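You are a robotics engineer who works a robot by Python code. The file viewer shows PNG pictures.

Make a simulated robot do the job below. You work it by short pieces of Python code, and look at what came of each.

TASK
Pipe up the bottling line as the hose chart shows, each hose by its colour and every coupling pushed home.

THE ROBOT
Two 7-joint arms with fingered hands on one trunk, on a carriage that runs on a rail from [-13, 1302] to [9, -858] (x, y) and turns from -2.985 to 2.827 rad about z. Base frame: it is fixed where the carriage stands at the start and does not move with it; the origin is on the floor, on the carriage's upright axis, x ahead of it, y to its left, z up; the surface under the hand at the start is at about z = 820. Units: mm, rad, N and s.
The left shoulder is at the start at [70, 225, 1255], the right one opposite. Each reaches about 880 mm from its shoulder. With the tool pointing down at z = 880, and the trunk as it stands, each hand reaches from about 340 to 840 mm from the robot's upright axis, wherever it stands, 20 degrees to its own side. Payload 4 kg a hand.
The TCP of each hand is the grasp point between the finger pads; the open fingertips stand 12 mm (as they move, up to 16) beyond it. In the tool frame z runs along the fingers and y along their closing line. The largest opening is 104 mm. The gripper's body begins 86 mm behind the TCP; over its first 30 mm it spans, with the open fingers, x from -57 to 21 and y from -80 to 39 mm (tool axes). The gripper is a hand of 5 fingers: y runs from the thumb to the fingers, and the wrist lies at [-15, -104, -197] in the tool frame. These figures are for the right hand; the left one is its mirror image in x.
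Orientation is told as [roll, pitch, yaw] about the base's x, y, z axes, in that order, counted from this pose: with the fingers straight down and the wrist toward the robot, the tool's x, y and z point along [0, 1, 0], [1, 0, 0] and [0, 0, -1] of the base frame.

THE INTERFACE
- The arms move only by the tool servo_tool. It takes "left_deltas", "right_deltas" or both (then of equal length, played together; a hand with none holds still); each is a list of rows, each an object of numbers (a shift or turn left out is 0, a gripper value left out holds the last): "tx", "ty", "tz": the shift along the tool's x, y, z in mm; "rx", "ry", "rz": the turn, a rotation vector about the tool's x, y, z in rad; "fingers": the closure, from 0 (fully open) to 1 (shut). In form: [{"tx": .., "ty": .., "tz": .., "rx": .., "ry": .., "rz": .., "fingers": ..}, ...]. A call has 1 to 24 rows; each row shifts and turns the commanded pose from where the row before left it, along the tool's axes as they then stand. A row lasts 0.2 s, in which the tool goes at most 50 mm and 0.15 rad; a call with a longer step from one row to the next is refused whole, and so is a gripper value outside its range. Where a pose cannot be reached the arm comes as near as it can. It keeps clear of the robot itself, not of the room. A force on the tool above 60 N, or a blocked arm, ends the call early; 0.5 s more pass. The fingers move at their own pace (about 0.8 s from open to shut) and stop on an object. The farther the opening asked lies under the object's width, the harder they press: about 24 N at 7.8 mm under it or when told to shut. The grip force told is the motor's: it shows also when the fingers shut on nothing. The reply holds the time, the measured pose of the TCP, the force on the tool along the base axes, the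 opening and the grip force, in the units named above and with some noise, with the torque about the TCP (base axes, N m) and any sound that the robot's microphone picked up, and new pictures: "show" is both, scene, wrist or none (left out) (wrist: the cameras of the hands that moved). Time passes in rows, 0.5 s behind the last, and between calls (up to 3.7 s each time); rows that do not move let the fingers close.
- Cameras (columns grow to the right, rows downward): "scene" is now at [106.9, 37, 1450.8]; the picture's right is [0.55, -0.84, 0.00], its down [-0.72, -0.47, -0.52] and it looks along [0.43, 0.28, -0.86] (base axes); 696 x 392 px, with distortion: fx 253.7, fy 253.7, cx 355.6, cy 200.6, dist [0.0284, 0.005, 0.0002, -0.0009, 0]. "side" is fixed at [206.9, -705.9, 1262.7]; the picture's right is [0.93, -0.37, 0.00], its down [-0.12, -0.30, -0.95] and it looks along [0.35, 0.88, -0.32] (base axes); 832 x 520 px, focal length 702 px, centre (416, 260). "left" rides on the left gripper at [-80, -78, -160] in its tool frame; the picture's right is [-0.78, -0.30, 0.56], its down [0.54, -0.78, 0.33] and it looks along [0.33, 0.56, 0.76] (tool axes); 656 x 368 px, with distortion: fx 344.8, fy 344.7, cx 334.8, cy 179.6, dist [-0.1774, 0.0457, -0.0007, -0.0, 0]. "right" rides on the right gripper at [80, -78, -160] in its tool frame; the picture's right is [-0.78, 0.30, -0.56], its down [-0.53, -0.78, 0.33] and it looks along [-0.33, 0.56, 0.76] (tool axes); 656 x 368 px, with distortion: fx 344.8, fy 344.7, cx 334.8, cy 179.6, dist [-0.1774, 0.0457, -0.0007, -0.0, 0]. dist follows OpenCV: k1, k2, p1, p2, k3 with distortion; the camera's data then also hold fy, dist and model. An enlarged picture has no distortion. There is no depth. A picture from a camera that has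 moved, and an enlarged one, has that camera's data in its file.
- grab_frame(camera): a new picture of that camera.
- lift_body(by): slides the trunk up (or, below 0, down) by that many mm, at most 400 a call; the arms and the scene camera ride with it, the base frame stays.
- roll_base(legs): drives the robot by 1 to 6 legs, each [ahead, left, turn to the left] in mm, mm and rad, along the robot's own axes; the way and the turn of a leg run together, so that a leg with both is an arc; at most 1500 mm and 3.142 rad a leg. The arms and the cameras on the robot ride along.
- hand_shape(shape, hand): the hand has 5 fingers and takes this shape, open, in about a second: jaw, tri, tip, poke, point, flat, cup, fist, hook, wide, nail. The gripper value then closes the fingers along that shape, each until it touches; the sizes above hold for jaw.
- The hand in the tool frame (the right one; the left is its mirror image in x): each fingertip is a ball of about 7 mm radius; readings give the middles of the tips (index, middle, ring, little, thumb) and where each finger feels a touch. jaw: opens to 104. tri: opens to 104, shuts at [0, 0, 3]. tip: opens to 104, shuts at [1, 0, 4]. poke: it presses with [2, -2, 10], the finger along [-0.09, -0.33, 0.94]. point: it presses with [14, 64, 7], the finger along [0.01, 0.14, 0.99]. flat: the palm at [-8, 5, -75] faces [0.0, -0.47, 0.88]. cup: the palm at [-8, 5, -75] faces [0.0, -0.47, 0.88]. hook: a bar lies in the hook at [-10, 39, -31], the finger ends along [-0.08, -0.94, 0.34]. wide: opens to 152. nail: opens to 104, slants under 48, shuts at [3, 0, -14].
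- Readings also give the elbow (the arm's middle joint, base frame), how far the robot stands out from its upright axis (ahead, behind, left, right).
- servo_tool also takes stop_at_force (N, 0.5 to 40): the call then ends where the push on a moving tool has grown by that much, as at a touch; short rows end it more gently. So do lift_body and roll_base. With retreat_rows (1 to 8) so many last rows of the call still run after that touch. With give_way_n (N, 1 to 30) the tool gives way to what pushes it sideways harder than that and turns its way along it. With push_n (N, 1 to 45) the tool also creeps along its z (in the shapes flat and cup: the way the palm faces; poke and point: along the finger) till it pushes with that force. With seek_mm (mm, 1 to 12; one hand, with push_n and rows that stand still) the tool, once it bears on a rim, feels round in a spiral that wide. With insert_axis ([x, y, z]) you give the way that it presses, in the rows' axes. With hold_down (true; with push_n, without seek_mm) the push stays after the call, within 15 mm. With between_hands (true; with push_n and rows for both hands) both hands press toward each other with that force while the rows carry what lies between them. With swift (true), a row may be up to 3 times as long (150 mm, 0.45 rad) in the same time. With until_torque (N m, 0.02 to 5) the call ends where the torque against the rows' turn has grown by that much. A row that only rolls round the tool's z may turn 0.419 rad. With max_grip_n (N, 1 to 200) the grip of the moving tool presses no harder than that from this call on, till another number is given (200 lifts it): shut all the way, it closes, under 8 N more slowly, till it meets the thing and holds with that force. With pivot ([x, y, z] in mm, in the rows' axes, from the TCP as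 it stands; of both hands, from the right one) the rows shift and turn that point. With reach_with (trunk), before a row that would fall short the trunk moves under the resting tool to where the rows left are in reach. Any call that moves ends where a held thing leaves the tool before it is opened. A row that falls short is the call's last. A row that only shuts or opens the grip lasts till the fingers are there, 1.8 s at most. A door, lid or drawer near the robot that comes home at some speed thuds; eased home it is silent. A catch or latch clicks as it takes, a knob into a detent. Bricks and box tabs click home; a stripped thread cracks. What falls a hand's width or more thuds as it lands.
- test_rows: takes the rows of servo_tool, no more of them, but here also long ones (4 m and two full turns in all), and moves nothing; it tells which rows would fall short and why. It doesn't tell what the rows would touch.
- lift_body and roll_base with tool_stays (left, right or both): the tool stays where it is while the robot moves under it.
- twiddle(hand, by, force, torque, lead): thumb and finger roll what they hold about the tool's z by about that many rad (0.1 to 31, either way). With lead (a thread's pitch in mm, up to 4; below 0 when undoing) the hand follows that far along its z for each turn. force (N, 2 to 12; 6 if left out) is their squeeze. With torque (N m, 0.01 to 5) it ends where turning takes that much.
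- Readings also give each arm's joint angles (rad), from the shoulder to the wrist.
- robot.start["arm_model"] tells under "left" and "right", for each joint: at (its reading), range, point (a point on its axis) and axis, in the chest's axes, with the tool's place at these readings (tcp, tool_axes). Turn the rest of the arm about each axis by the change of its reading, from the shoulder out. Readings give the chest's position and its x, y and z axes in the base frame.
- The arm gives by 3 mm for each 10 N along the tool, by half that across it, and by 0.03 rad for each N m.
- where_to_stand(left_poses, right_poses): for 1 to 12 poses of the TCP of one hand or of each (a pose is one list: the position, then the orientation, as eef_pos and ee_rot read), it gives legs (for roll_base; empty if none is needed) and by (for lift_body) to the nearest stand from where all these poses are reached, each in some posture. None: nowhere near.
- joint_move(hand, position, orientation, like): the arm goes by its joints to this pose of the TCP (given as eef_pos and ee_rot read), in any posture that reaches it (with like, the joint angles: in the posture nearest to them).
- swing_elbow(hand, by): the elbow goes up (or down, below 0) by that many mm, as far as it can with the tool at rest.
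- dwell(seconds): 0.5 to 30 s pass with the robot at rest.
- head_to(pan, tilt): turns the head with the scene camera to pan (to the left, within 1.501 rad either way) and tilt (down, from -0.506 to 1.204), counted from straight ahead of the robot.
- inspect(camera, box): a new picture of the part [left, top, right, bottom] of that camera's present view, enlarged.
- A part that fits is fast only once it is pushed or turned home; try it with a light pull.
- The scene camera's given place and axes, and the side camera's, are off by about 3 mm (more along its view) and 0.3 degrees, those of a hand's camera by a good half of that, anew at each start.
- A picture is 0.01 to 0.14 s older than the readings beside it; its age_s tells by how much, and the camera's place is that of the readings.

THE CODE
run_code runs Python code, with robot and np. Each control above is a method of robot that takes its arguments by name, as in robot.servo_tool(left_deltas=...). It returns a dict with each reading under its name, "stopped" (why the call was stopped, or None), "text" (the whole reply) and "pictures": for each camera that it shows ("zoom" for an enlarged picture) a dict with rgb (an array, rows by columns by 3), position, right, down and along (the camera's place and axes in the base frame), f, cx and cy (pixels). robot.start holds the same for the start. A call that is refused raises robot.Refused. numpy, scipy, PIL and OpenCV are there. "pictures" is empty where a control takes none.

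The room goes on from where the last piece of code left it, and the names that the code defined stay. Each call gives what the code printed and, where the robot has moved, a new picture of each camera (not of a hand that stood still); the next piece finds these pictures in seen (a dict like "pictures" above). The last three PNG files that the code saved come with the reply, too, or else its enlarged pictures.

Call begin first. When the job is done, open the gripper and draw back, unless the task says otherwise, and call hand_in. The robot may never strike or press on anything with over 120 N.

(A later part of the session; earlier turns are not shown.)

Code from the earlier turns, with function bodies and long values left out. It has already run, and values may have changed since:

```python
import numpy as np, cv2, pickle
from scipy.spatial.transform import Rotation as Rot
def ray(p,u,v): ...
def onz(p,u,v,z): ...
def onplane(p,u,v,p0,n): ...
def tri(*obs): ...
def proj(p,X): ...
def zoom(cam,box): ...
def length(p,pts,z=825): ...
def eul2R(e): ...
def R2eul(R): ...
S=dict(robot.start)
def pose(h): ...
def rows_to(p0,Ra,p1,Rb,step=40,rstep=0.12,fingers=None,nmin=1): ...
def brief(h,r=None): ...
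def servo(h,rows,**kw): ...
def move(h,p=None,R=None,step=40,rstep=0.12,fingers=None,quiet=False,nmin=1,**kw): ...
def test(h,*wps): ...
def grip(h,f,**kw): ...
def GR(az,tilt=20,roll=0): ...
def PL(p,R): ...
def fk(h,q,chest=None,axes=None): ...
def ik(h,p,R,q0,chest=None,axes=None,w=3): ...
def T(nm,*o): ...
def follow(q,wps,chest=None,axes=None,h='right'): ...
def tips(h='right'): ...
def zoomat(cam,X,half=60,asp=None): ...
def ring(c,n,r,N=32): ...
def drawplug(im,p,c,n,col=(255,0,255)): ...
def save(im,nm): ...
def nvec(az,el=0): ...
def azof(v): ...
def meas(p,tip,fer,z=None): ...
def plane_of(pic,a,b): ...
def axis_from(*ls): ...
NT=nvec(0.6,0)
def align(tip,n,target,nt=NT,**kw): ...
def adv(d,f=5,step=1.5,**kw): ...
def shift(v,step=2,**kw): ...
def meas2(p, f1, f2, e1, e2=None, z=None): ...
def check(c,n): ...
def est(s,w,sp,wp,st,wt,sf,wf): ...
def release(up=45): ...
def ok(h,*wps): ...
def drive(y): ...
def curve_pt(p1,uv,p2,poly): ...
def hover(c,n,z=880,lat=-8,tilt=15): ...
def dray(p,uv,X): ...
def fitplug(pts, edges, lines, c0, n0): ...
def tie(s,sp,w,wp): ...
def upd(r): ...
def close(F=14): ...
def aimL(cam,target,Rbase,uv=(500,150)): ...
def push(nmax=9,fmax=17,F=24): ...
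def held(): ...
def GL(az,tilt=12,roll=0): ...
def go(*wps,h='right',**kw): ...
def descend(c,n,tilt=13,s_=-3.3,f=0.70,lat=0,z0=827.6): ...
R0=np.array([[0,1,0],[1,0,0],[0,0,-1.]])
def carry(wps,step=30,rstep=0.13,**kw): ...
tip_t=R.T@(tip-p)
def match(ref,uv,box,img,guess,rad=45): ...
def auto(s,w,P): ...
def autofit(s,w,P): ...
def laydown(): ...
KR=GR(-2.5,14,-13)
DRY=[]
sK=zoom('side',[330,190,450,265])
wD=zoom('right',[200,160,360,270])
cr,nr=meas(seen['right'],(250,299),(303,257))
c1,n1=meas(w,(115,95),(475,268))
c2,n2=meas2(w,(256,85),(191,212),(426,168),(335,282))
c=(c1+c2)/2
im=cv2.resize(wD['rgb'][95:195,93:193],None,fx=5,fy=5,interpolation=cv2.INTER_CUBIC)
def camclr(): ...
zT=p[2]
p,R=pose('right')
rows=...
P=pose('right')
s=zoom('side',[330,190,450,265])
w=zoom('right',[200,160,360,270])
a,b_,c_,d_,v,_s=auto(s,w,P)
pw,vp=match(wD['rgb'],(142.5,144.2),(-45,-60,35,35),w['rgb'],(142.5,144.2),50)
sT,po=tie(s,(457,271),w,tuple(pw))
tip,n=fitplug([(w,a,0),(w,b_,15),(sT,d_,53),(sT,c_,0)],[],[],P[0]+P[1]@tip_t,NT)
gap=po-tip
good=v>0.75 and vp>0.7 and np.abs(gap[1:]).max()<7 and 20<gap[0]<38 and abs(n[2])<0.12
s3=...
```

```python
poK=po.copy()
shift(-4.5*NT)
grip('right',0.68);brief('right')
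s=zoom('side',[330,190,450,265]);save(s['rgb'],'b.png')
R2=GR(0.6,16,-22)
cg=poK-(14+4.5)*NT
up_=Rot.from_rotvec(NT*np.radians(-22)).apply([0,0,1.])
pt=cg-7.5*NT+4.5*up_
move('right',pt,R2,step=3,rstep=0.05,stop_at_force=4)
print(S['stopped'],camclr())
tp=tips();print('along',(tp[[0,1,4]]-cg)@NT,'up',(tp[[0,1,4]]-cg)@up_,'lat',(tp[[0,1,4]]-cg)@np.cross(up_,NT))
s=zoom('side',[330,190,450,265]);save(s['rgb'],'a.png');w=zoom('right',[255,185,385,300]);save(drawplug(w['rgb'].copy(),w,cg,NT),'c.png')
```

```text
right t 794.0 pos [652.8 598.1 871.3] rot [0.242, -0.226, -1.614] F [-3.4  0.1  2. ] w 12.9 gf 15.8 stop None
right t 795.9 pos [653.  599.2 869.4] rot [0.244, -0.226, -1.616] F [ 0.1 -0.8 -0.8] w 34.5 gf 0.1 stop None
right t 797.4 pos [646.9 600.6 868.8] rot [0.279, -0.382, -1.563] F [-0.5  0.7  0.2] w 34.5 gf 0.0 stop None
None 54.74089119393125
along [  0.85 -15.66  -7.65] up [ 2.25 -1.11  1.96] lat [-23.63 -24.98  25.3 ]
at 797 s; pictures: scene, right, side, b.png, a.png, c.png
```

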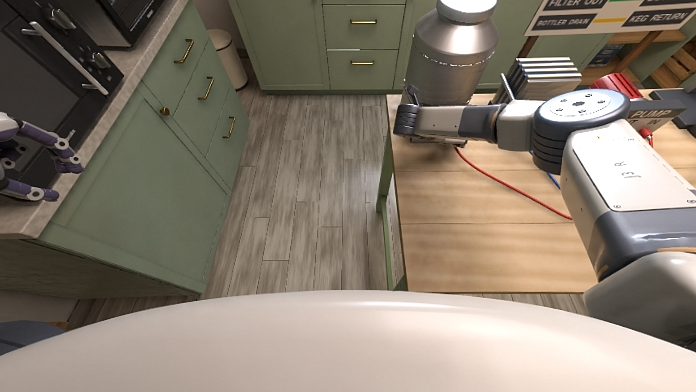

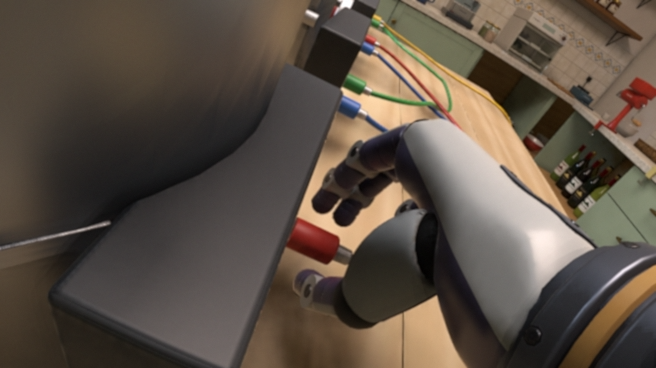

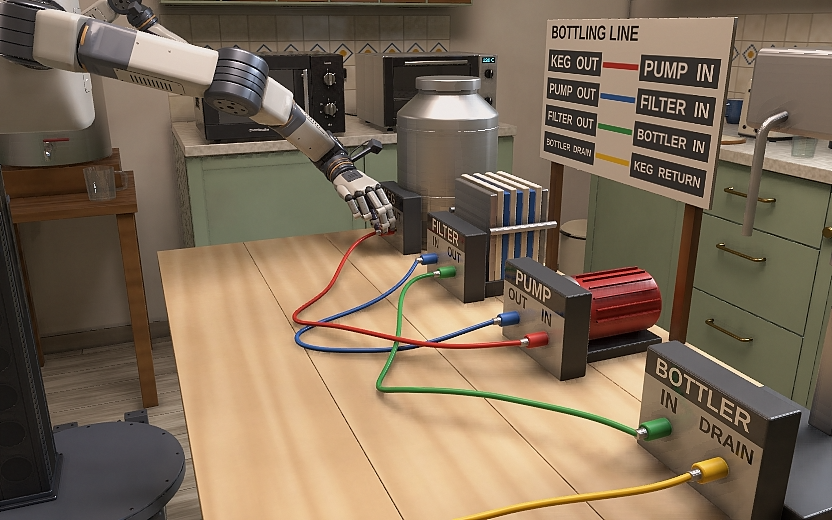

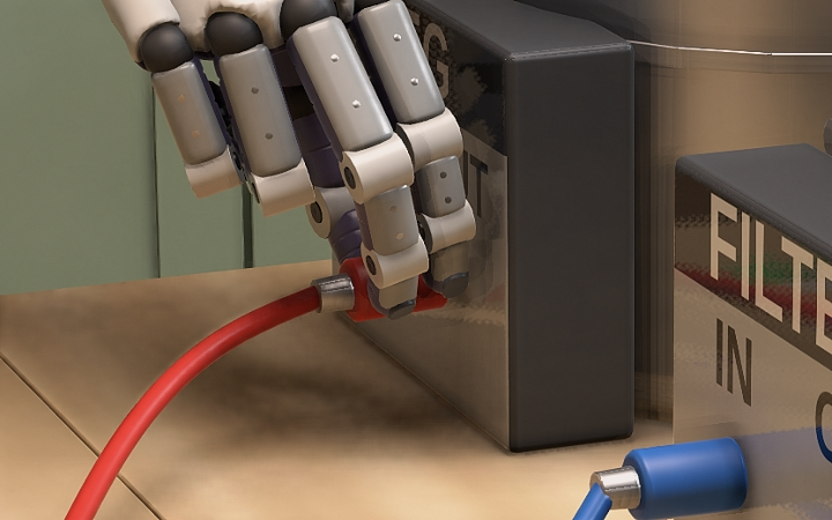

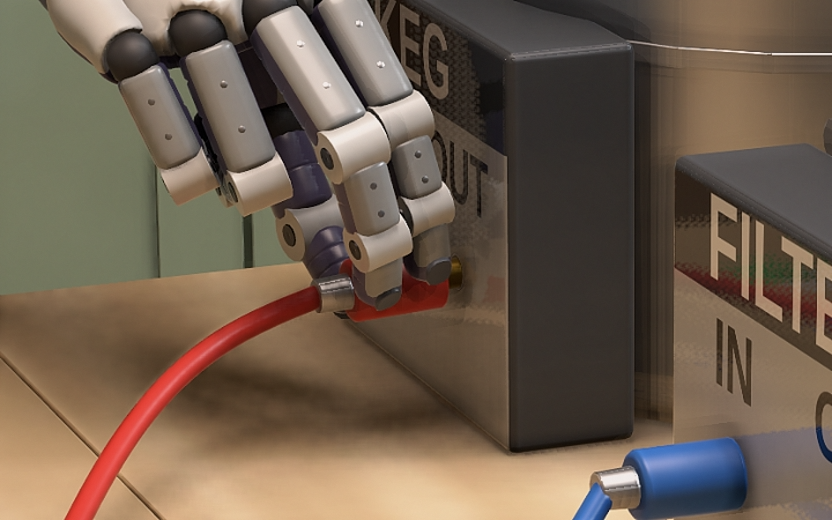

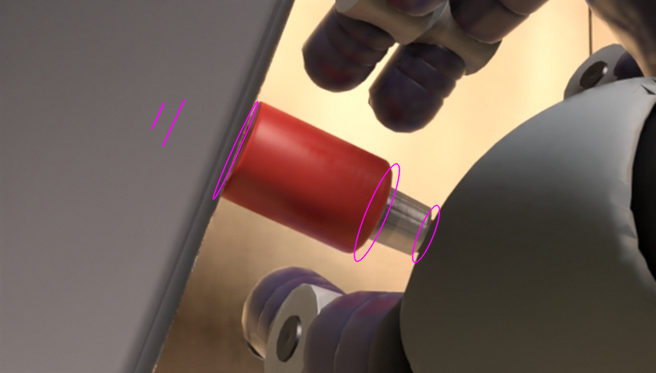

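```python
shift(1.0*NT-0.7*up_)
close(24)
def home(fmax=18,nmax=10):
    for i in range(nmax):
        Fc=np.array(S['right_contact_force']);side=np.array([0,Fc[1],Fc[2]])
        side=0.35*side if np.linalg.norm(side)>1.5 else 0*side
        shift(2.5*NT+side,step=1,stop_at_force=12);held()
        if S['stopped'] or S['right_contact_force'][0]<-fmax: break
    print(S['right_touch'],camclr())
home()
s=zoom('side',[330,190,450,265]);save(s['rgb'],'a.png')
```

```text
right t 797.8 pos [647.7 601.5 869.1] rot [0.277, -0.382, -1.564] F [ 0.2  0.1 -0.2] w 34.5 gf 0.0 stop None
right t 800.2 pos [647.3 601.5 869.3] rot [0.279, -0.384, -1.561] F [ 0.3 -1.   0.4] w 10.8 gf 23.6 stop None
[[8.5, 8.4, 4.8], [-8.0, 8.1, 3.7], None, None, [0.7, -10.8, 3.3]] [[8.2, 11.7, 4.1], [-7.9, 13.9, 5.3], [-25.0, -6.3, -63.1], [-36.0, -5.7, -68.8], [0.6, -14.4, 3.0]]
right t 801.1 pos [648.3 601.3 867.6] rot [0.276, -0.383, -1.561] F [-3.7  1.1  0.5] w 10.8 gf 24.2 stop None
right t 802.0 pos [649.5 600.5 870.3] rot [0.275, -0.384, -1.563] F [-7.9  1.5  0.6] w 10.7 gf 24.1 stop None
right t 802.9 pos [651.7 600.4 869.8] rot [0.275, -0.384, -1.564] F [-11.1   0.7   1.8] w 10.7 gf 24.1 stop None
right t 803.8 pos [653.7 601.1 869.5] rot [0.273, -0.383, -1.567] F [-10.   -0.4   0.9] w 10.3 gf 24.1 stop None
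right t 804.9 pos [655.6 601.4 870.8] rot [0.273, -0.383, -1.567] F [-10.1   0.2   1.8] w 11.4 gf 23.5 stop None
right t 806.0 pos [655.9 599.3 871.6] rot [0.271, -0.383, -1.567] F [-14.2  -0.4   0.4] w 10.1 gf 24.5 stop None
right t 806.9 pos [658.9 599.9 871.1] rot [0.275, -0.386, -1.563] F [-14.   -0.8   0.3] w 9.6 gf 24.5 stop None
right t 808.0 pos [659.3 600.7 871.5] rot [0.27, -0.385, -1.564] F [-17.3   0.6   0.2] w 10.4 gf 24.1 stop None
right t 809.0 pos [660.3 600.  871.2] rot [0.271, -0.386, -1.569] F [-22.7   0.    2.2] w 10.7 gf 23.9 stop None
[[9.9, 9.3, 7.9], [-12.5, 7.3, 4.7], None, None, [-2.8, -10.9, 2.6]] 42.382511938548475
at 809 s; pictures: scene, right, left, side, a.png
```

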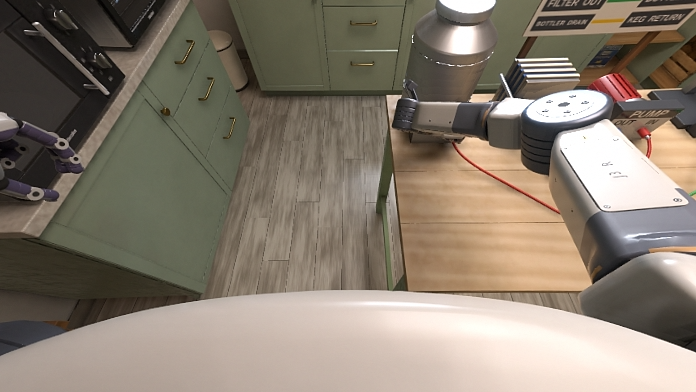

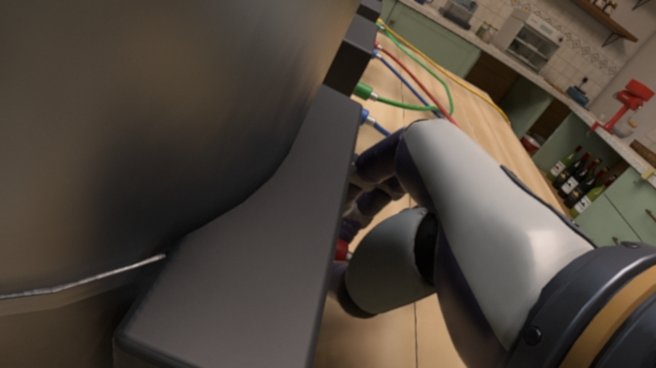

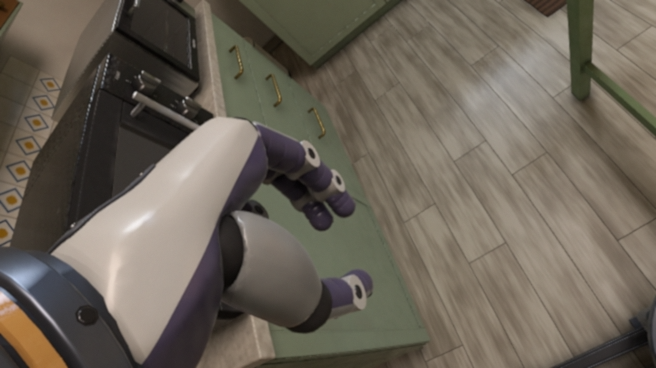

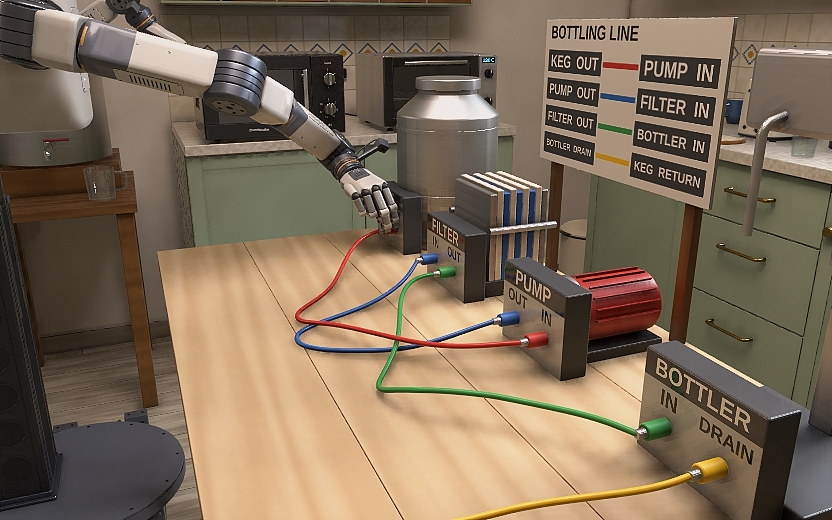

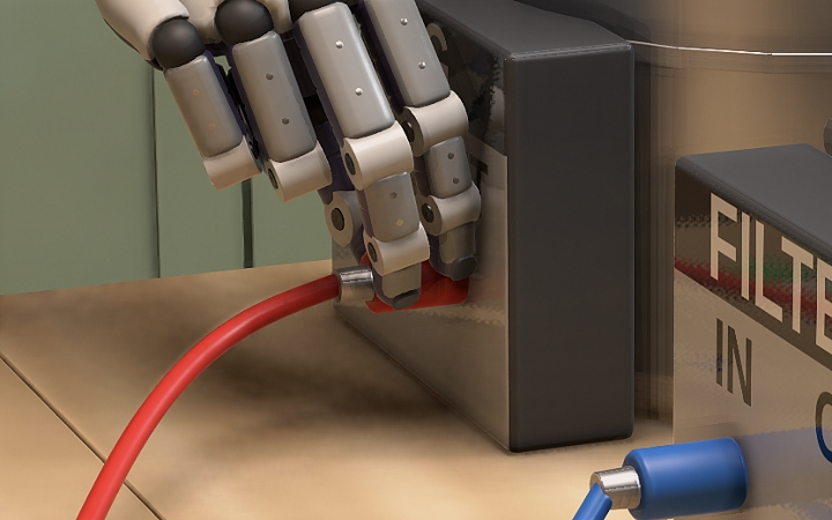

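```python
release()
go(([617,600,920],GR(0.6,17,-10)),step=15)
s=zoom('side',[365,210,425,248]);w=zoomat('right',poK-14*NT,50)
save(s['rgb'],'a.png');save(w['rgb'],'b.png')
```

```text
right t 810.0 pos [659.8 601.  871.4] rot [0.275, -0.384, -1.566] F [-9.6 -1.   1.3] w 10.6 gf 24.1 stop None
right t 813.3 pos [649.1 600.5 871.1] rot [0.275, -0.385, -1.56] F [-0.4 -0.1 -0.1] w 34.6 gf 0.0 stop None
right t 814.9 pos [626.  601.1 916. ] rot [0.278, -0.387, -1.56] F [0.4 0.2 0. ] w 34.6 gf 0.0 stop None
right t 815.8 pos [617.9 600.7 920.7] rot [0.3, -0.17, -1.561] F [0.  0.  0.8] w 34.6 gf 0.0 stop None
at 816 s; pictures: scene, right, left, side, a.png, b.png
```

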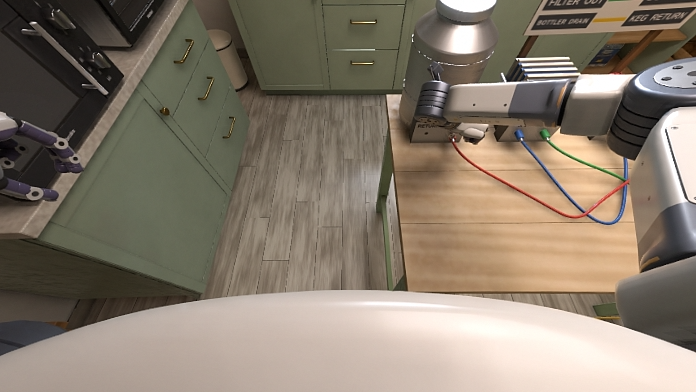

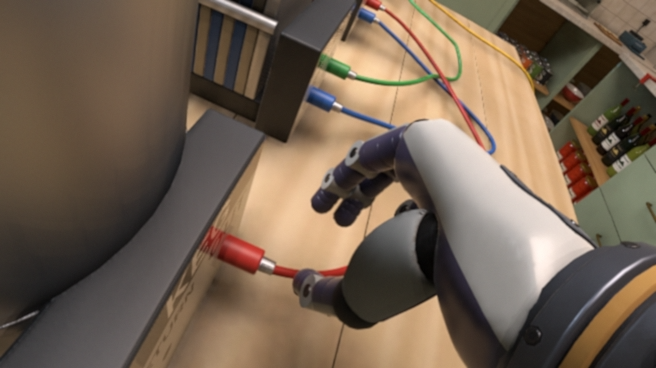

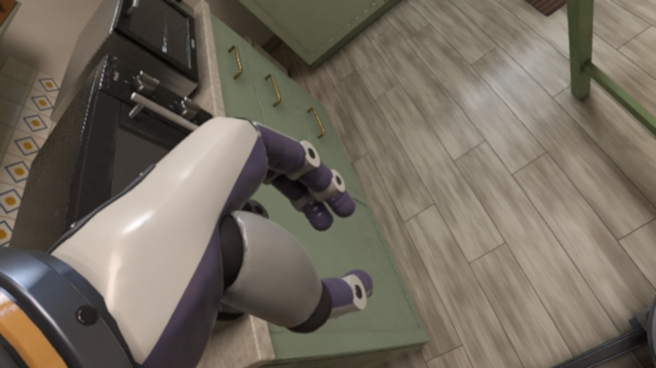

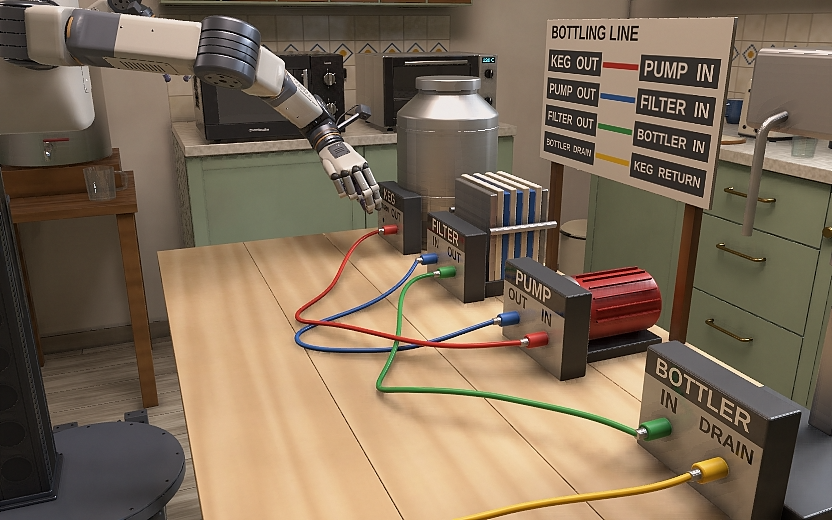

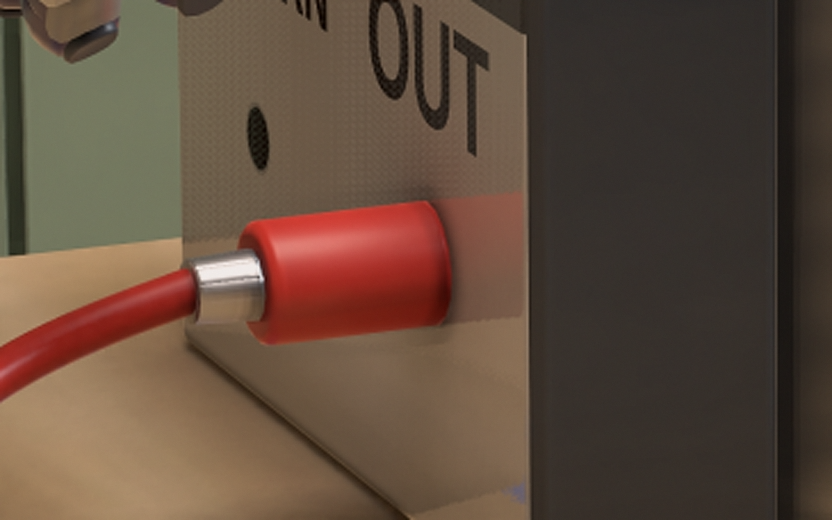

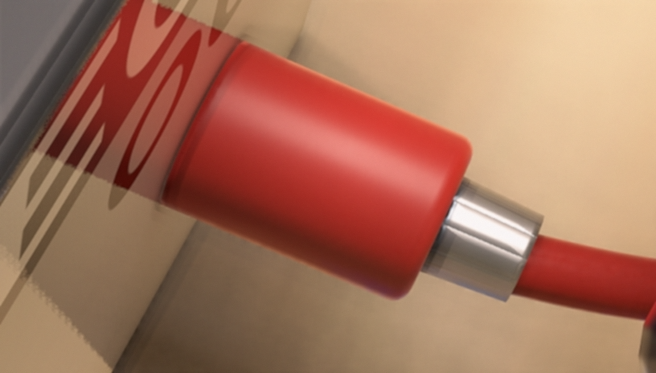

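```python
go(([560,590,980],GR(5,14)),([500,560,1020],GR(30,14)),step=35,fingers=0.70)
drive(250)
r=upd(robot.head_to(pan=-0.9,tilt=1.0))
save(cv2.resize(r['pictures']['scene']['rgb'],None,fx=2,fy=2,interpolation=cv2.INTER_CUBIC),'a.png')
```

```text
right t 816.9 pos [561.2 589.1 979. ] rot [0.246, 0.002, -1.482] F [ 0.5  1.1 -0.5] w 29.8 gf 0.1 stop None
right t 818.9 pos [ 498.5  559.6 1019.6] rot [0.243, -0.001, -1.049] F [-0.2 -0.5 -0.3] w 31.0 gf 0.0 stop None
base [-4.6, 251.6, 0.002] None
right t 822.9 pos [ 507.3  -89.  1020.4] rot [0.243, -0.003, -1.041] F [-0.3  0.1  0.6] w 31.0 gf 0.1 stop None
at 825 s; pictures: scene, right, left, side, a.png
```

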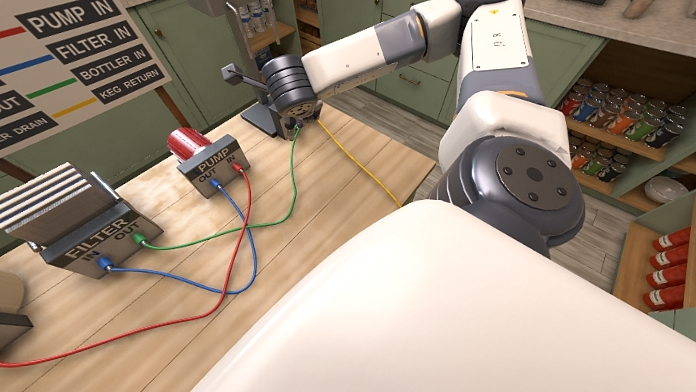

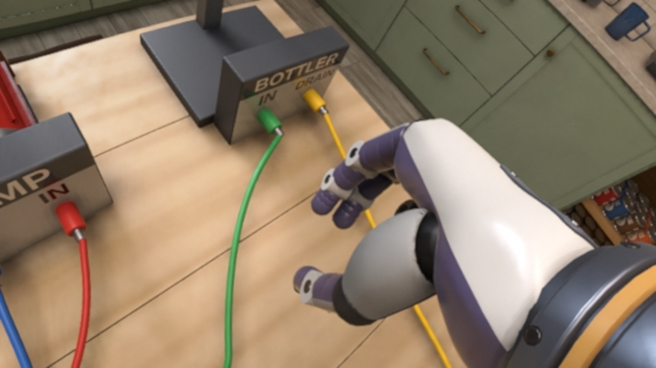

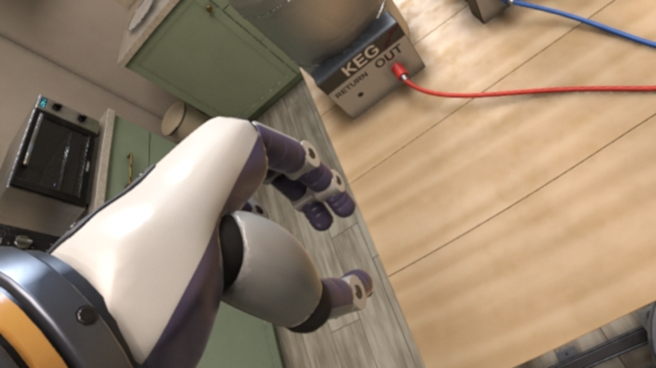

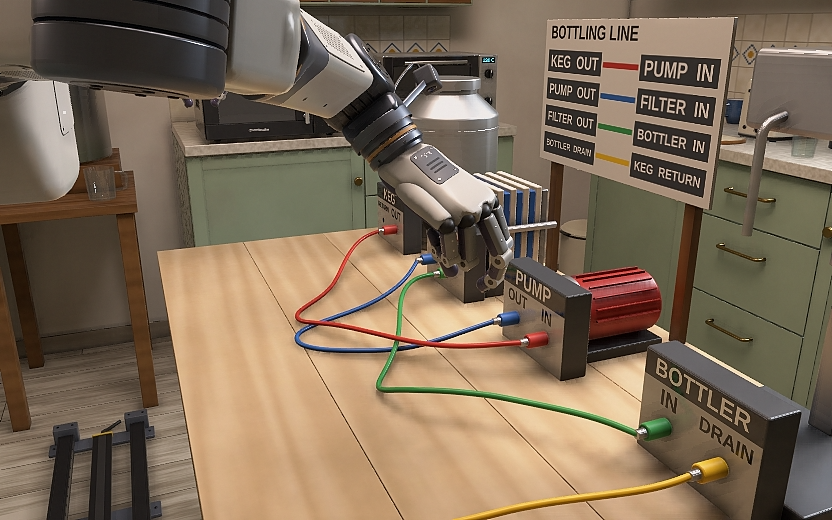

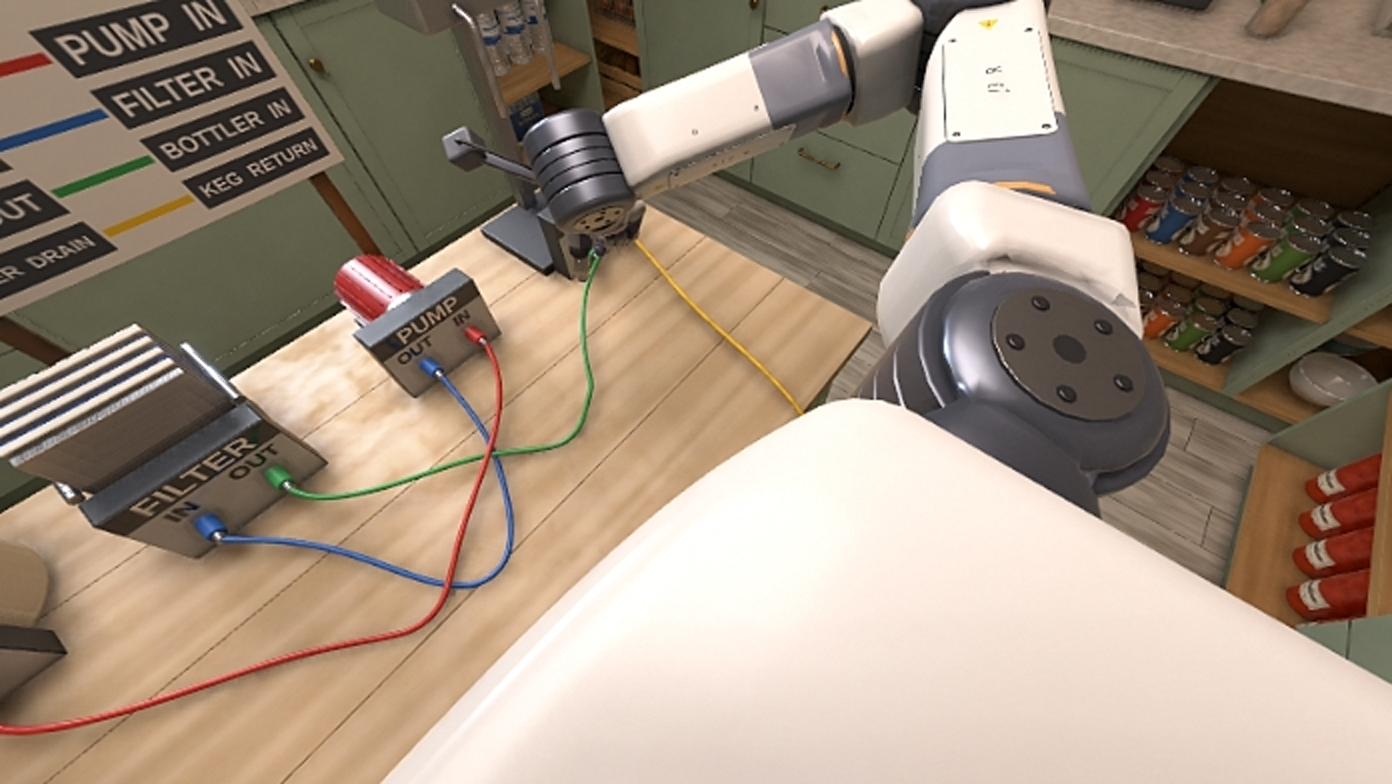

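```python
upd(robot.head_to(pan=0,tilt=1.05))
drive(560)
test('right',([400,50,1020],GR(70,10)),([250,-80,1000],GR(90,0,10)),([130,-90,980],GR(90,0,25)))
```

```text
base [-8.6, 561.0, -0.006] None
right t 828.9 pos [ 505.1  220.6 1020. ] rot [0.243, -0.003, -1.043] F [ 0.6  0.  -0.4] w 31.0 gf 0.1 stop None
5 every row is in reach
right fingertips at the last pose, as now bent (base frame): [[147.0, -80.0, 967.0], [148.0, -97.0, 967.0], [146.0, -113.0, 1034.0], [148.0, -124.0, 1040.0], [106.0, -88.0, 988.0]]
at 829 s; pictures: scene, right, left, side
```

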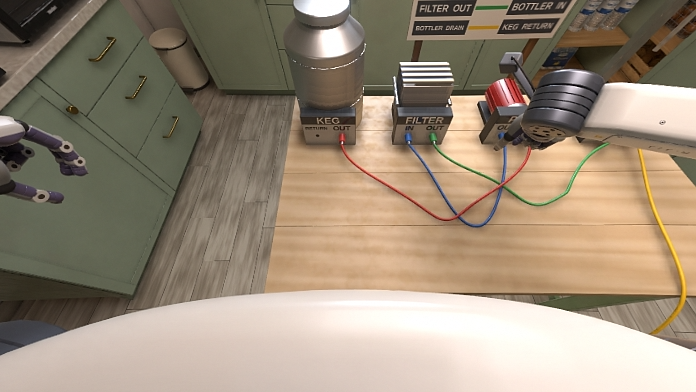

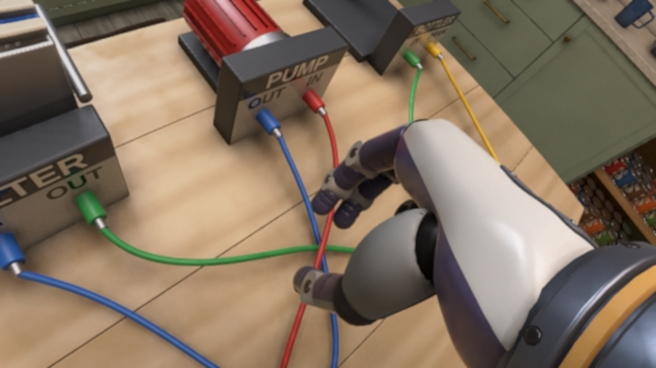

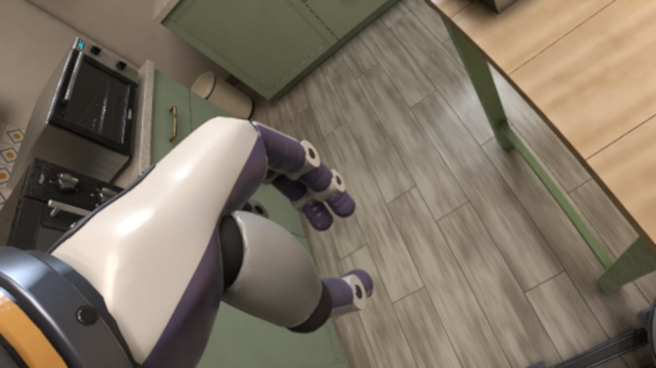

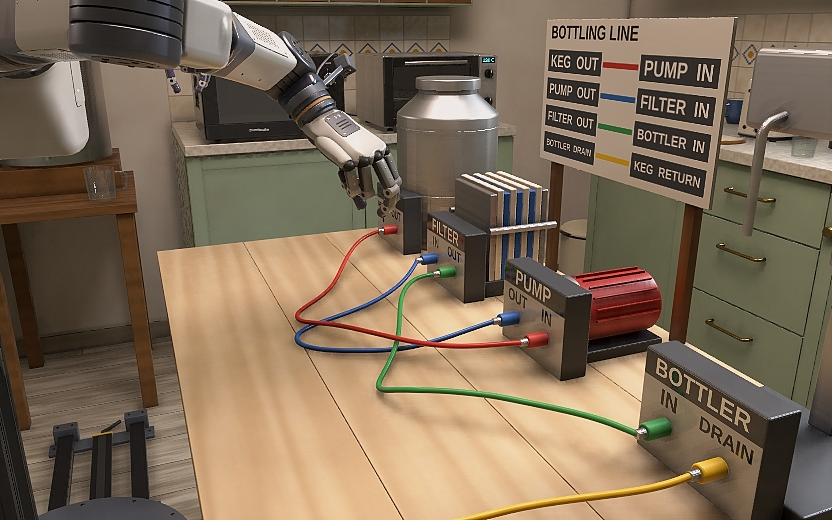

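```python
go(([400,50,1020],GR(70,10)),([250,-100,1000],GR(90,0,10)),([110,-200,990],GR(90,-10,25)),step=35)
r=robot.grab_frame(camera='right');save(cv2.resize(r['pictures']['right']['rgb'],None,fx=2,fy=2,interpolation=cv2.INTER_CUBIC),'a.png');pA=r['pictures']['right']
```

```text
right t 830.5 pos [ 398.2   48.7 1020.5] rot [0.181, -0.004, -0.353] F [0.5 0.  0.1] w 31.0 gf 0.1 stop None
right t 835.6 pos [ 251.3  -98.1 1001.5] rot [-0.005, 0.18, 0.002] F [ 0.5 -0.6  0.1] w 31.0 gf 0.1 stop None
right t 837.2 pos [ 110.1 -198.4  990.2] rot [-0.176, 0.438, 0.0] F [0.2 0.8 0.1] w 31.0 gf 0.0 stop None
at 837 s; pictures: scene, right, side, a.png
```

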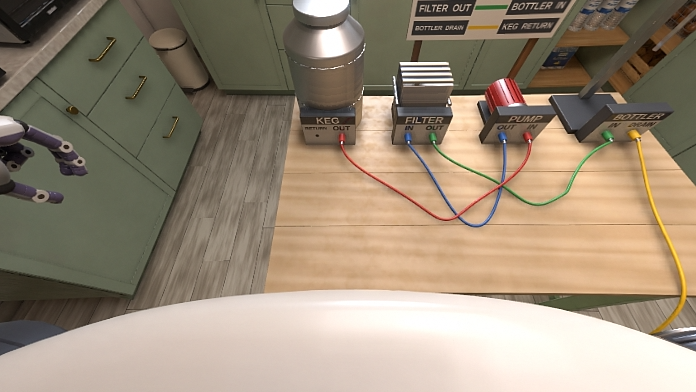

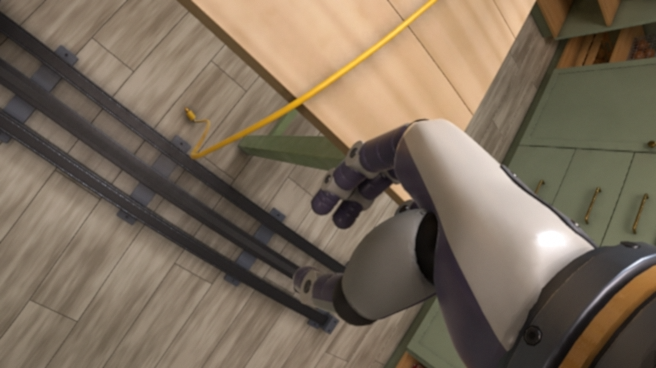

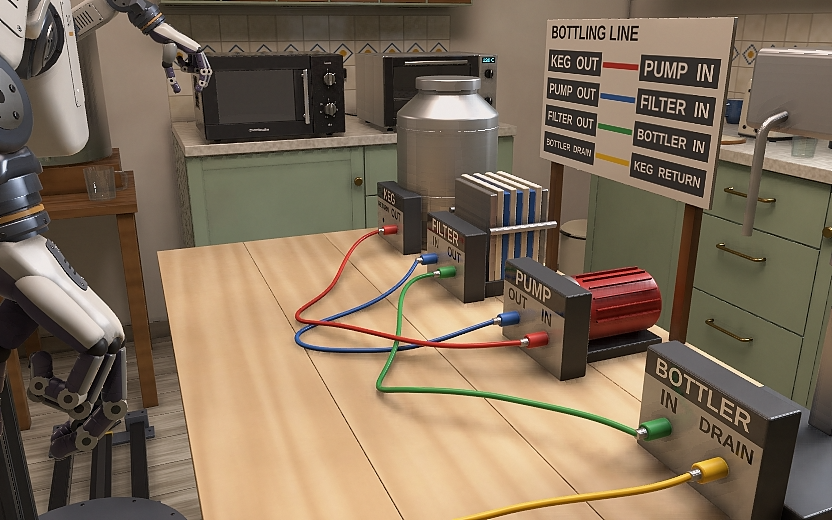

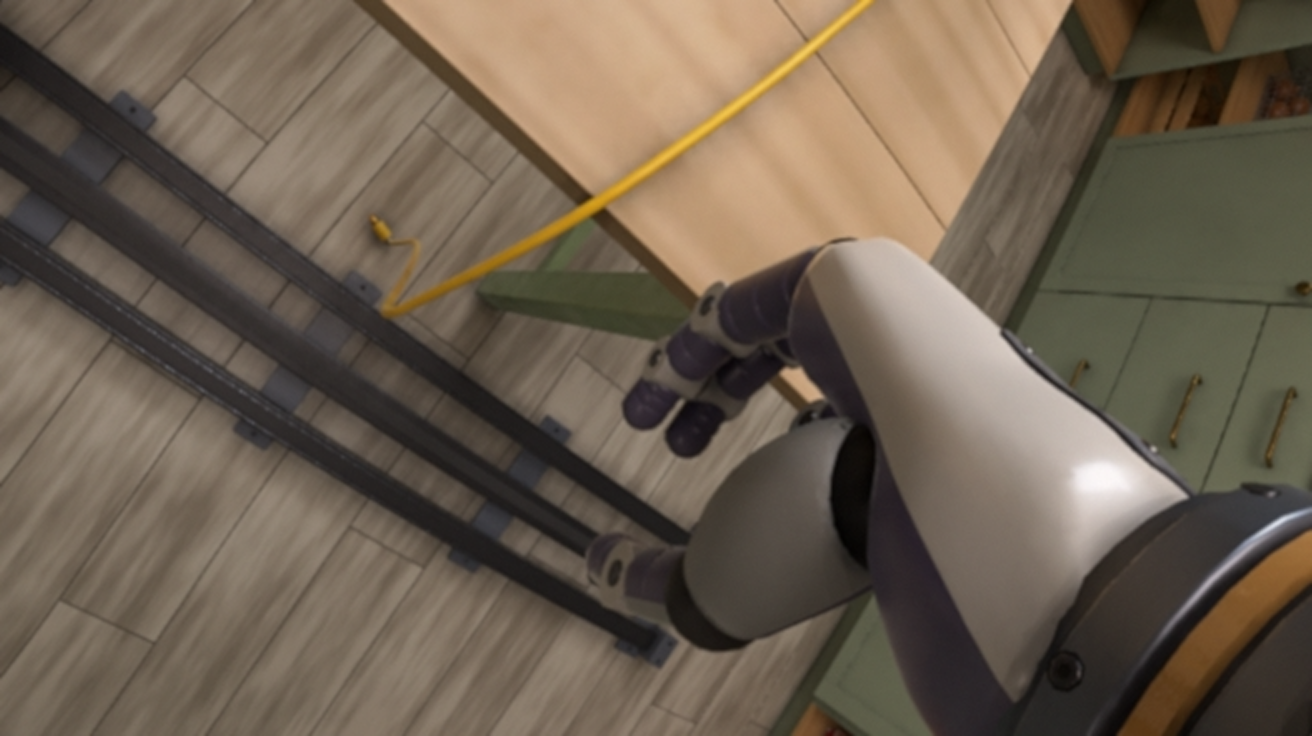

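```python
sd=seen['side'];sc=seen['scene']
def ymask(im):
    h=cv2.cvtColor(im,cv2.COLOR_RGB2HSV);return (h[...,0]>=18)&(h[...,0]<=30)&(h[...,1]>170)&(h[...,2]>110)
m=ymask(sc['rgb']);poly=[]
for v in range(145,292,4):
    u=np.where(m[v,620:])[0]
    if len(u): poly.append((620+u.mean(),v))
m2=ymask(sd['rgb']);pts=[]
for u in range(480,690,25):
    v=np.where(m2[450:,u])[0]
    if len(v): pts.append((u,450+v.mean()))
for uv in pts: print(uv,curve_pt(sd,uv,sc,np.array(poly)))
print('plug on floor',onz(pA,190,114,9),'edge crossing',onz(pA,297,103,824))
go(([250,-100,1000],GR(90,0,10)),([400,20,1020],GR(90,5)),step=35)
```

```text
(480, np.float64(517.0)) (array([ 457.84, -229.34,  834.67]), np.float64(0.019861354079050347))
(505, np.float64(511.0)) (array([ 481.2 , -233.81,  837.83]), np.float64(0.0747603453695742))
(530, np.float64(505.5)) (array([ 504.45, -238.78,  840.83]), np.float64(0.02191994501557845))
(555, np.float64(501.5)) (array([ 527.33, -244.89,  843.18]), np.float64(0.02599508893283963))
(580, np.float64(498.0)) (array([ 549.59, -252.03,  845.87]), np.float64(0.022312866297799855))
(605, np.float64(495.5)) (array([ 572.12, -259.12,  847.42]), np.float64(0.09413764964884908))
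(630, np.float64(491.5)) (array([ 595.61, -264.86,  849.31]), np.float64(0.0938872273459673))
(655, np.float64(487.0)) (array([ 619.36, -270.63,  851.88]), np.float64(0.055730914307593235))
(680, np.float64(480.0)) (array([ 642.38, -275.61,  855.45]), np.float64(3.223909012997487))
plug on floor [ 231.9  -152.32    9.  ] edge crossing [ 215.41 -184.16  824.  ]
right t 838.7 pos [ 251.  -101.5  999.6] rot [0.0, 0.174, 0.001] F [ 1.1  0.2 -0.1] w 31.0 gf 0.1 stop None
right t 840.4 pos [ 398.6   19.5 1020.8] rot [0.085, 0.005, 0.001] F [-0.3 -0.7  0.7] w 31.0 gf 0.2 stop None
at 840 s; pictures: scene, right, side
```

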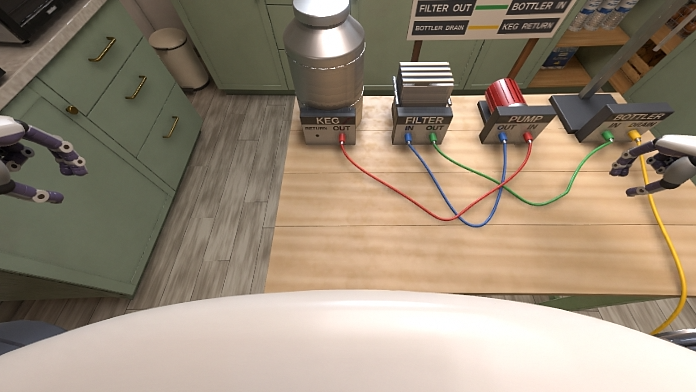

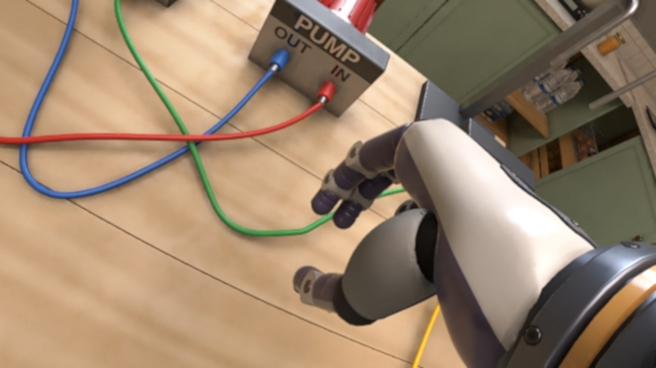

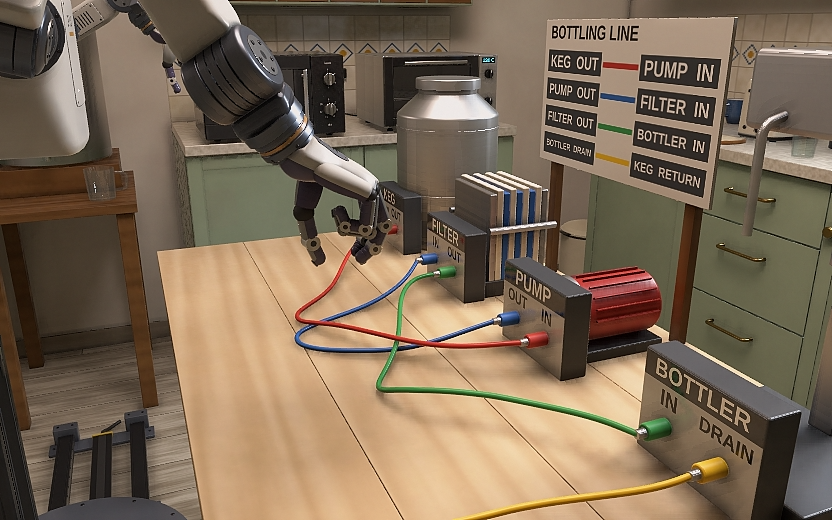

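```python
go(([440,160,1030],GR(90,5)),step=35)
drive(190)
for az in (125,135,145):
    R=GR(az,5)
    test('right',([520,-250,960],R),([545,-254,900],R),([545,-254,834],R),([520,-235,920],R),([420,-150,1050],GR(125,0)))
print(S['right_joint angles'],S["right joints allow a turn about the tool's z of"])
```

```text
right t 841.9 pos [ 441.9  161.  1031.7] rot [0.09, -0.005, -0.006] F [-0.7 -0.1 -0.9] w 31.0 gf 0.0 stop None
base [0.6, 194.7, 0.004] None
right t 844.9 pos [ 445.9 -207.4 1032.4] rot [0.093, -0.008, -0.005] F [ 0.1 -0.3 -0.1] w 31.0 gf 0.2 stop None
7 right hand would fall short: row 4 (row 4: joint 1 at its end (1 is at the shoulder); short by 48.0 mm and 0.0 rad; another posture of the arm reaches the last pose; with reach_with the robot looks for a place from which the rows are in reach)
right fingertips at the last pose, as now bent (base frame): [[433.0, -130.0, 1045.0], [444.0, -144.0, 1045.0], [429.0, -174.0, 1105.0], [434.0, -184.0, 1111.0], [400.0, -163.0, 1046.0]]
7 right hand would fall short: row 4, 5 (row 4: joint 1 at its end (1 is at the shoulder); short by 64.0 mm and 0.0 rad; another posture of the arm reaches the last pose; with reach_with the robot looks for a place from which the rows are in reach)
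right fingertips at the last pose, as now bent (base frame): [[433.0, -130.0, 1045.0], [444.0, -144.0, 1045.0], [429.0, -174.0, 1105.0], [434.0, -184.0, 1111.0], [400.0, -163.0, 1046.0]]
8 right hand would fall short: row 4, 5, 6 (row 4: joint 1 at its end (1 is at the shoulder); short by 12.0 mm and 0.0 rad; another posture of the arm reaches the last pose; with reach_with the robot looks for a place from which the rows are in reach)
right fingertips at the last pose, as now bent (base frame): [[433.0, -130.0, 1045.0], [444.0, -144.0, 1045.0], [428.0, -174.0, 1105.0], [434.0, -184.0, 1111.0], [400.0, -163.0, 1047.0]]
[-0.155, 2.204, -0.393, 2.176, -2.079, 0.229, -1.951] [6.283, -1.92]
at 845 s; pictures: scene, right, left, side
```

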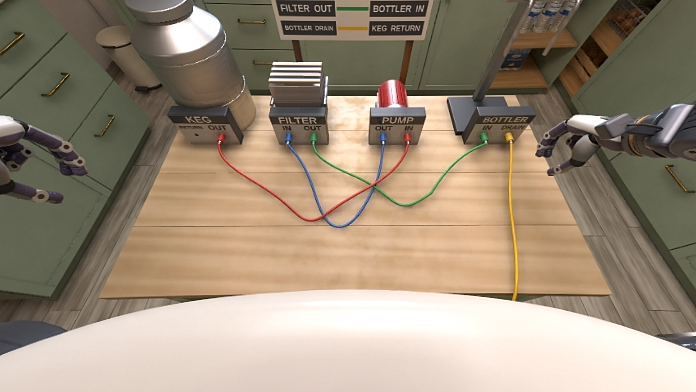

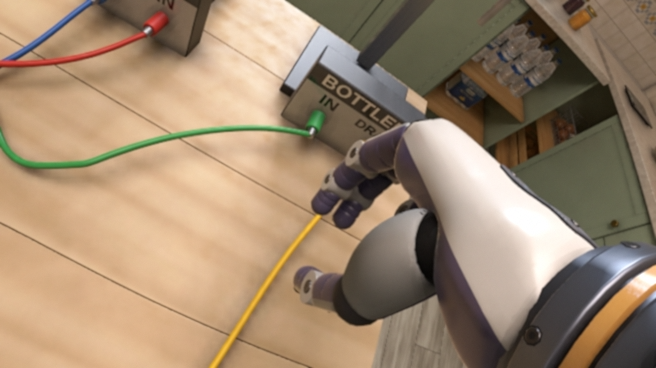

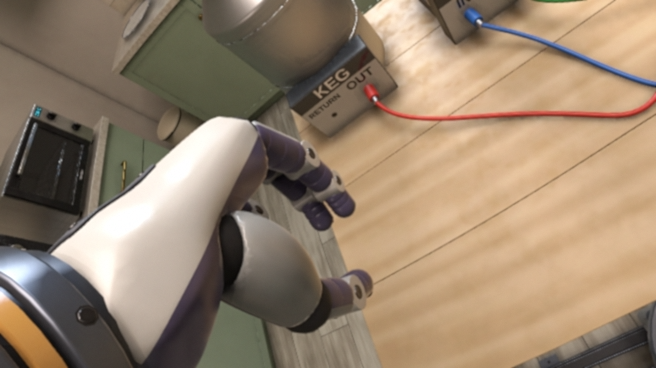

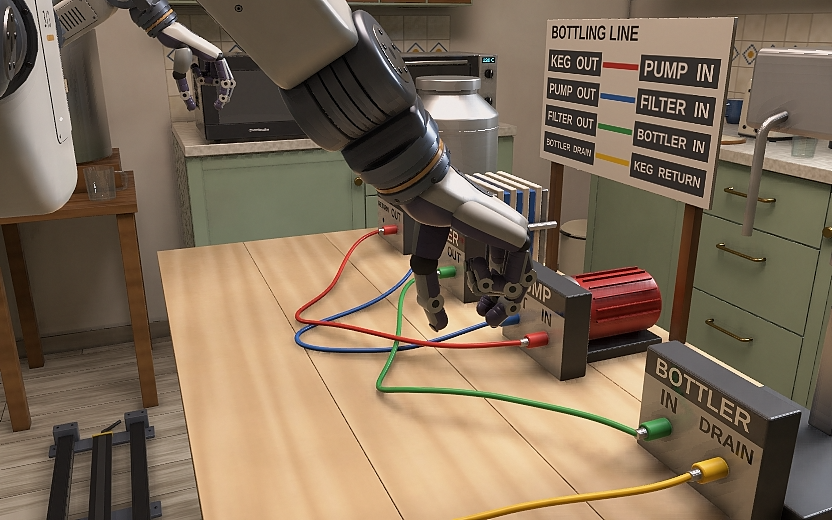

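```python
print(S['right_elbow'],{k:v for k,v in S.items() if 'chest' in k})
rng=np.array(robot.start['arm_model']['right']['range'])
def sols(p,R,N=60,h='right'):
    out=[];rs=np.random.RandomState(0);rg=np.array(robot.start['arm_model'][h]['range'])
    for i in range(N):
        q0=rs.uniform(rg[:,0],rg[:,1])
        q,e=ik(h,np.array(p,float),R,q0)
        if e<1.5:
            mg=np.minimum(q-rg[:,0],rg[:,1]-q).min();pts=fk(h,q)[2]
            out.append((mg,q,pts[3]))
    out.sort(key=lambda a:-a[0]);return out
for az in (120,135,150):
    print('az',az)
    for mg,q,el in sols([545,-254,836],GR(az,5),40)[:6]: print(round(mg,2),q.round(2),el.round())
```

```text
[119.2, -314.7, 1446.7] {'chest position': [-2.4, 191.5, 1255.7], 'chest axes': [[1.0, 0.0029, 0.0], [-0.0029, 1.0, -0.0005], [0.0, 0.0005, 1.0]]}
az 120
1.14 [ 0.44  1.06 -0.59  1.3   1.62 -0.87 -0.68] [ 158. -325. 1104.]
1.12 [ 0.42  1.04 -0.54  1.3   1.6  -0.89 -0.68] [ 157. -322. 1099.]
1.11 [ 0.41  1.04 -0.52  1.3   1.58 -0.9  -0.68] [ 157. -321. 1096.]
0.98 [ 0.32  0.93 -0.28  1.3   1.43 -1.02 -0.69] [ 153. -301. 1064.]
0.89 [ 0.29  0.84 -0.14  1.3   1.32 -1.12 -0.71] [ 154. -284. 1042.]
0.86 [ 0.29  0.81 -0.09  1.3   1.28 -1.15 -0.72] [ 155. -278. 1035.]
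az 135
0.95 [ 1.11  1.14 -1.62  1.15 -0.81  0.77  1.93] [ 213. -333. 1184.]
0.93 [ 0.7   1.08 -0.94  1.15 -1.21  0.94  2.07] [ 190. -326. 1131.]
0.89 [ 0.49  0.95 -0.48  1.15  1.64 -1.12 -1.02] [ 181. -305. 1084.]
0.88 [ 1.16  1.14 -1.69  1.15 -0.77  0.76  1.91] [ 215. -333. 1189.]
0.86 [ 0.47  0.93 -0.43  1.15  1.6  -1.15 -1.02] [ 181. -301. 1077.]
0.85 [ 1.17  1.14 -1.71  1.15 -0.75  0.75  1.9 ] [ 216. -333. 1191.]
az 150
0.89 [ 1.17  1.05 -1.68  0.98 -0.72  0.99  1.64] [ 240. -318. 1181.]
0.87 [ 1.18  1.05 -1.7   0.98 -0.71  0.99  1.64] [ 241. -317. 1182.]
0.86 [ 0.81  1.01 -1.01  0.98 -1.15  1.15  1.78] [ 219. -311. 1129.]
0.84 [ 1.19  1.05 -1.72  0.98 -0.69  0.98  1.63] [ 242. -317. 1184.]
0.83 [ 1.2   1.05 -1.74  0.98 -0.68  0.98  1.63] [ 242. -317. 1185.]
0.65 [ 0.6   0.86 -0.44  0.98  1.6  -1.35 -1.32] [ 212. -285. 1077.]
at 845 s; pictures: none, as the robot has not moved
```

```python
def R2eul(R):
    return Rot.from_matrix(R@R0.T).as_euler('xyz').tolist()
p,R=pose('right');print(R2eul(R),S['right_ee_rot'])
go(([400,-250,1090],GR(90,5)),step=35)
Rt=GR(125,5);pt=np.array([410,-250,1090.])
q,e=ik('right',pt,Rt,np.array([0.45,1.0,-0.55,1.6,1.6,-0.9,-0.9]));print(q,e,fk('right',q)[2][3])
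qa=np.array(S['right_joint angles'])
for s_ in np.linspace(0,1,9):
    P_,R_,pts=fk('right',qa+(q-qa)*s_);print(P_.round(),(P_+R_@np.array([80,-78,-160])).round(),pts[3].round())
```

```text
[0.093, -0.008000000000000007, -0.0050000000000000044] [0.093, -0.008, -0.005]
right t 845.9 pos [ 399.1 -251.4 1089.6] rot [0.091, -0.003, 0.002] F [ 0.4  0.2 -0.1] w 31.0 gf 0.1 stop None
[-0.02  1.06  0.58  1.92  1.57 -1.67 -0.37] 0.09982525997912667 [  82.2  -335.68 1098.63]
[ 399. -249. 1089.] [ 320. -185. 1255.] [  98. -229. 1531.]
[ 477. -152. 1149.] [ 375. -187. 1313.] [  97. -276. 1492.]
[ 539. -132. 1262.] [ 402. -239. 1351.] [  95. -314. 1445.]
[ 569. -203. 1357.] [ 404. -306. 1340.] [  93. -344. 1392.]
[ 564. -320. 1374.] [ 393. -343. 1284.] [  91. -363. 1335.]
[ 537. -411. 1301.] [ 378. -330. 1222.] [  89. -373. 1275.]
[ 502. -420. 1187.] [ 363. -283. 1194.] [  86. -371. 1214.]
[ 462. -349. 1102.] [ 342. -242. 1213.] [  84. -359. 1155.]
[ 410. -250. 1090.] [ 308. -241. 1256.] [  82. -336. 1099.]
at 846 s; pictures: scene, right, side
```

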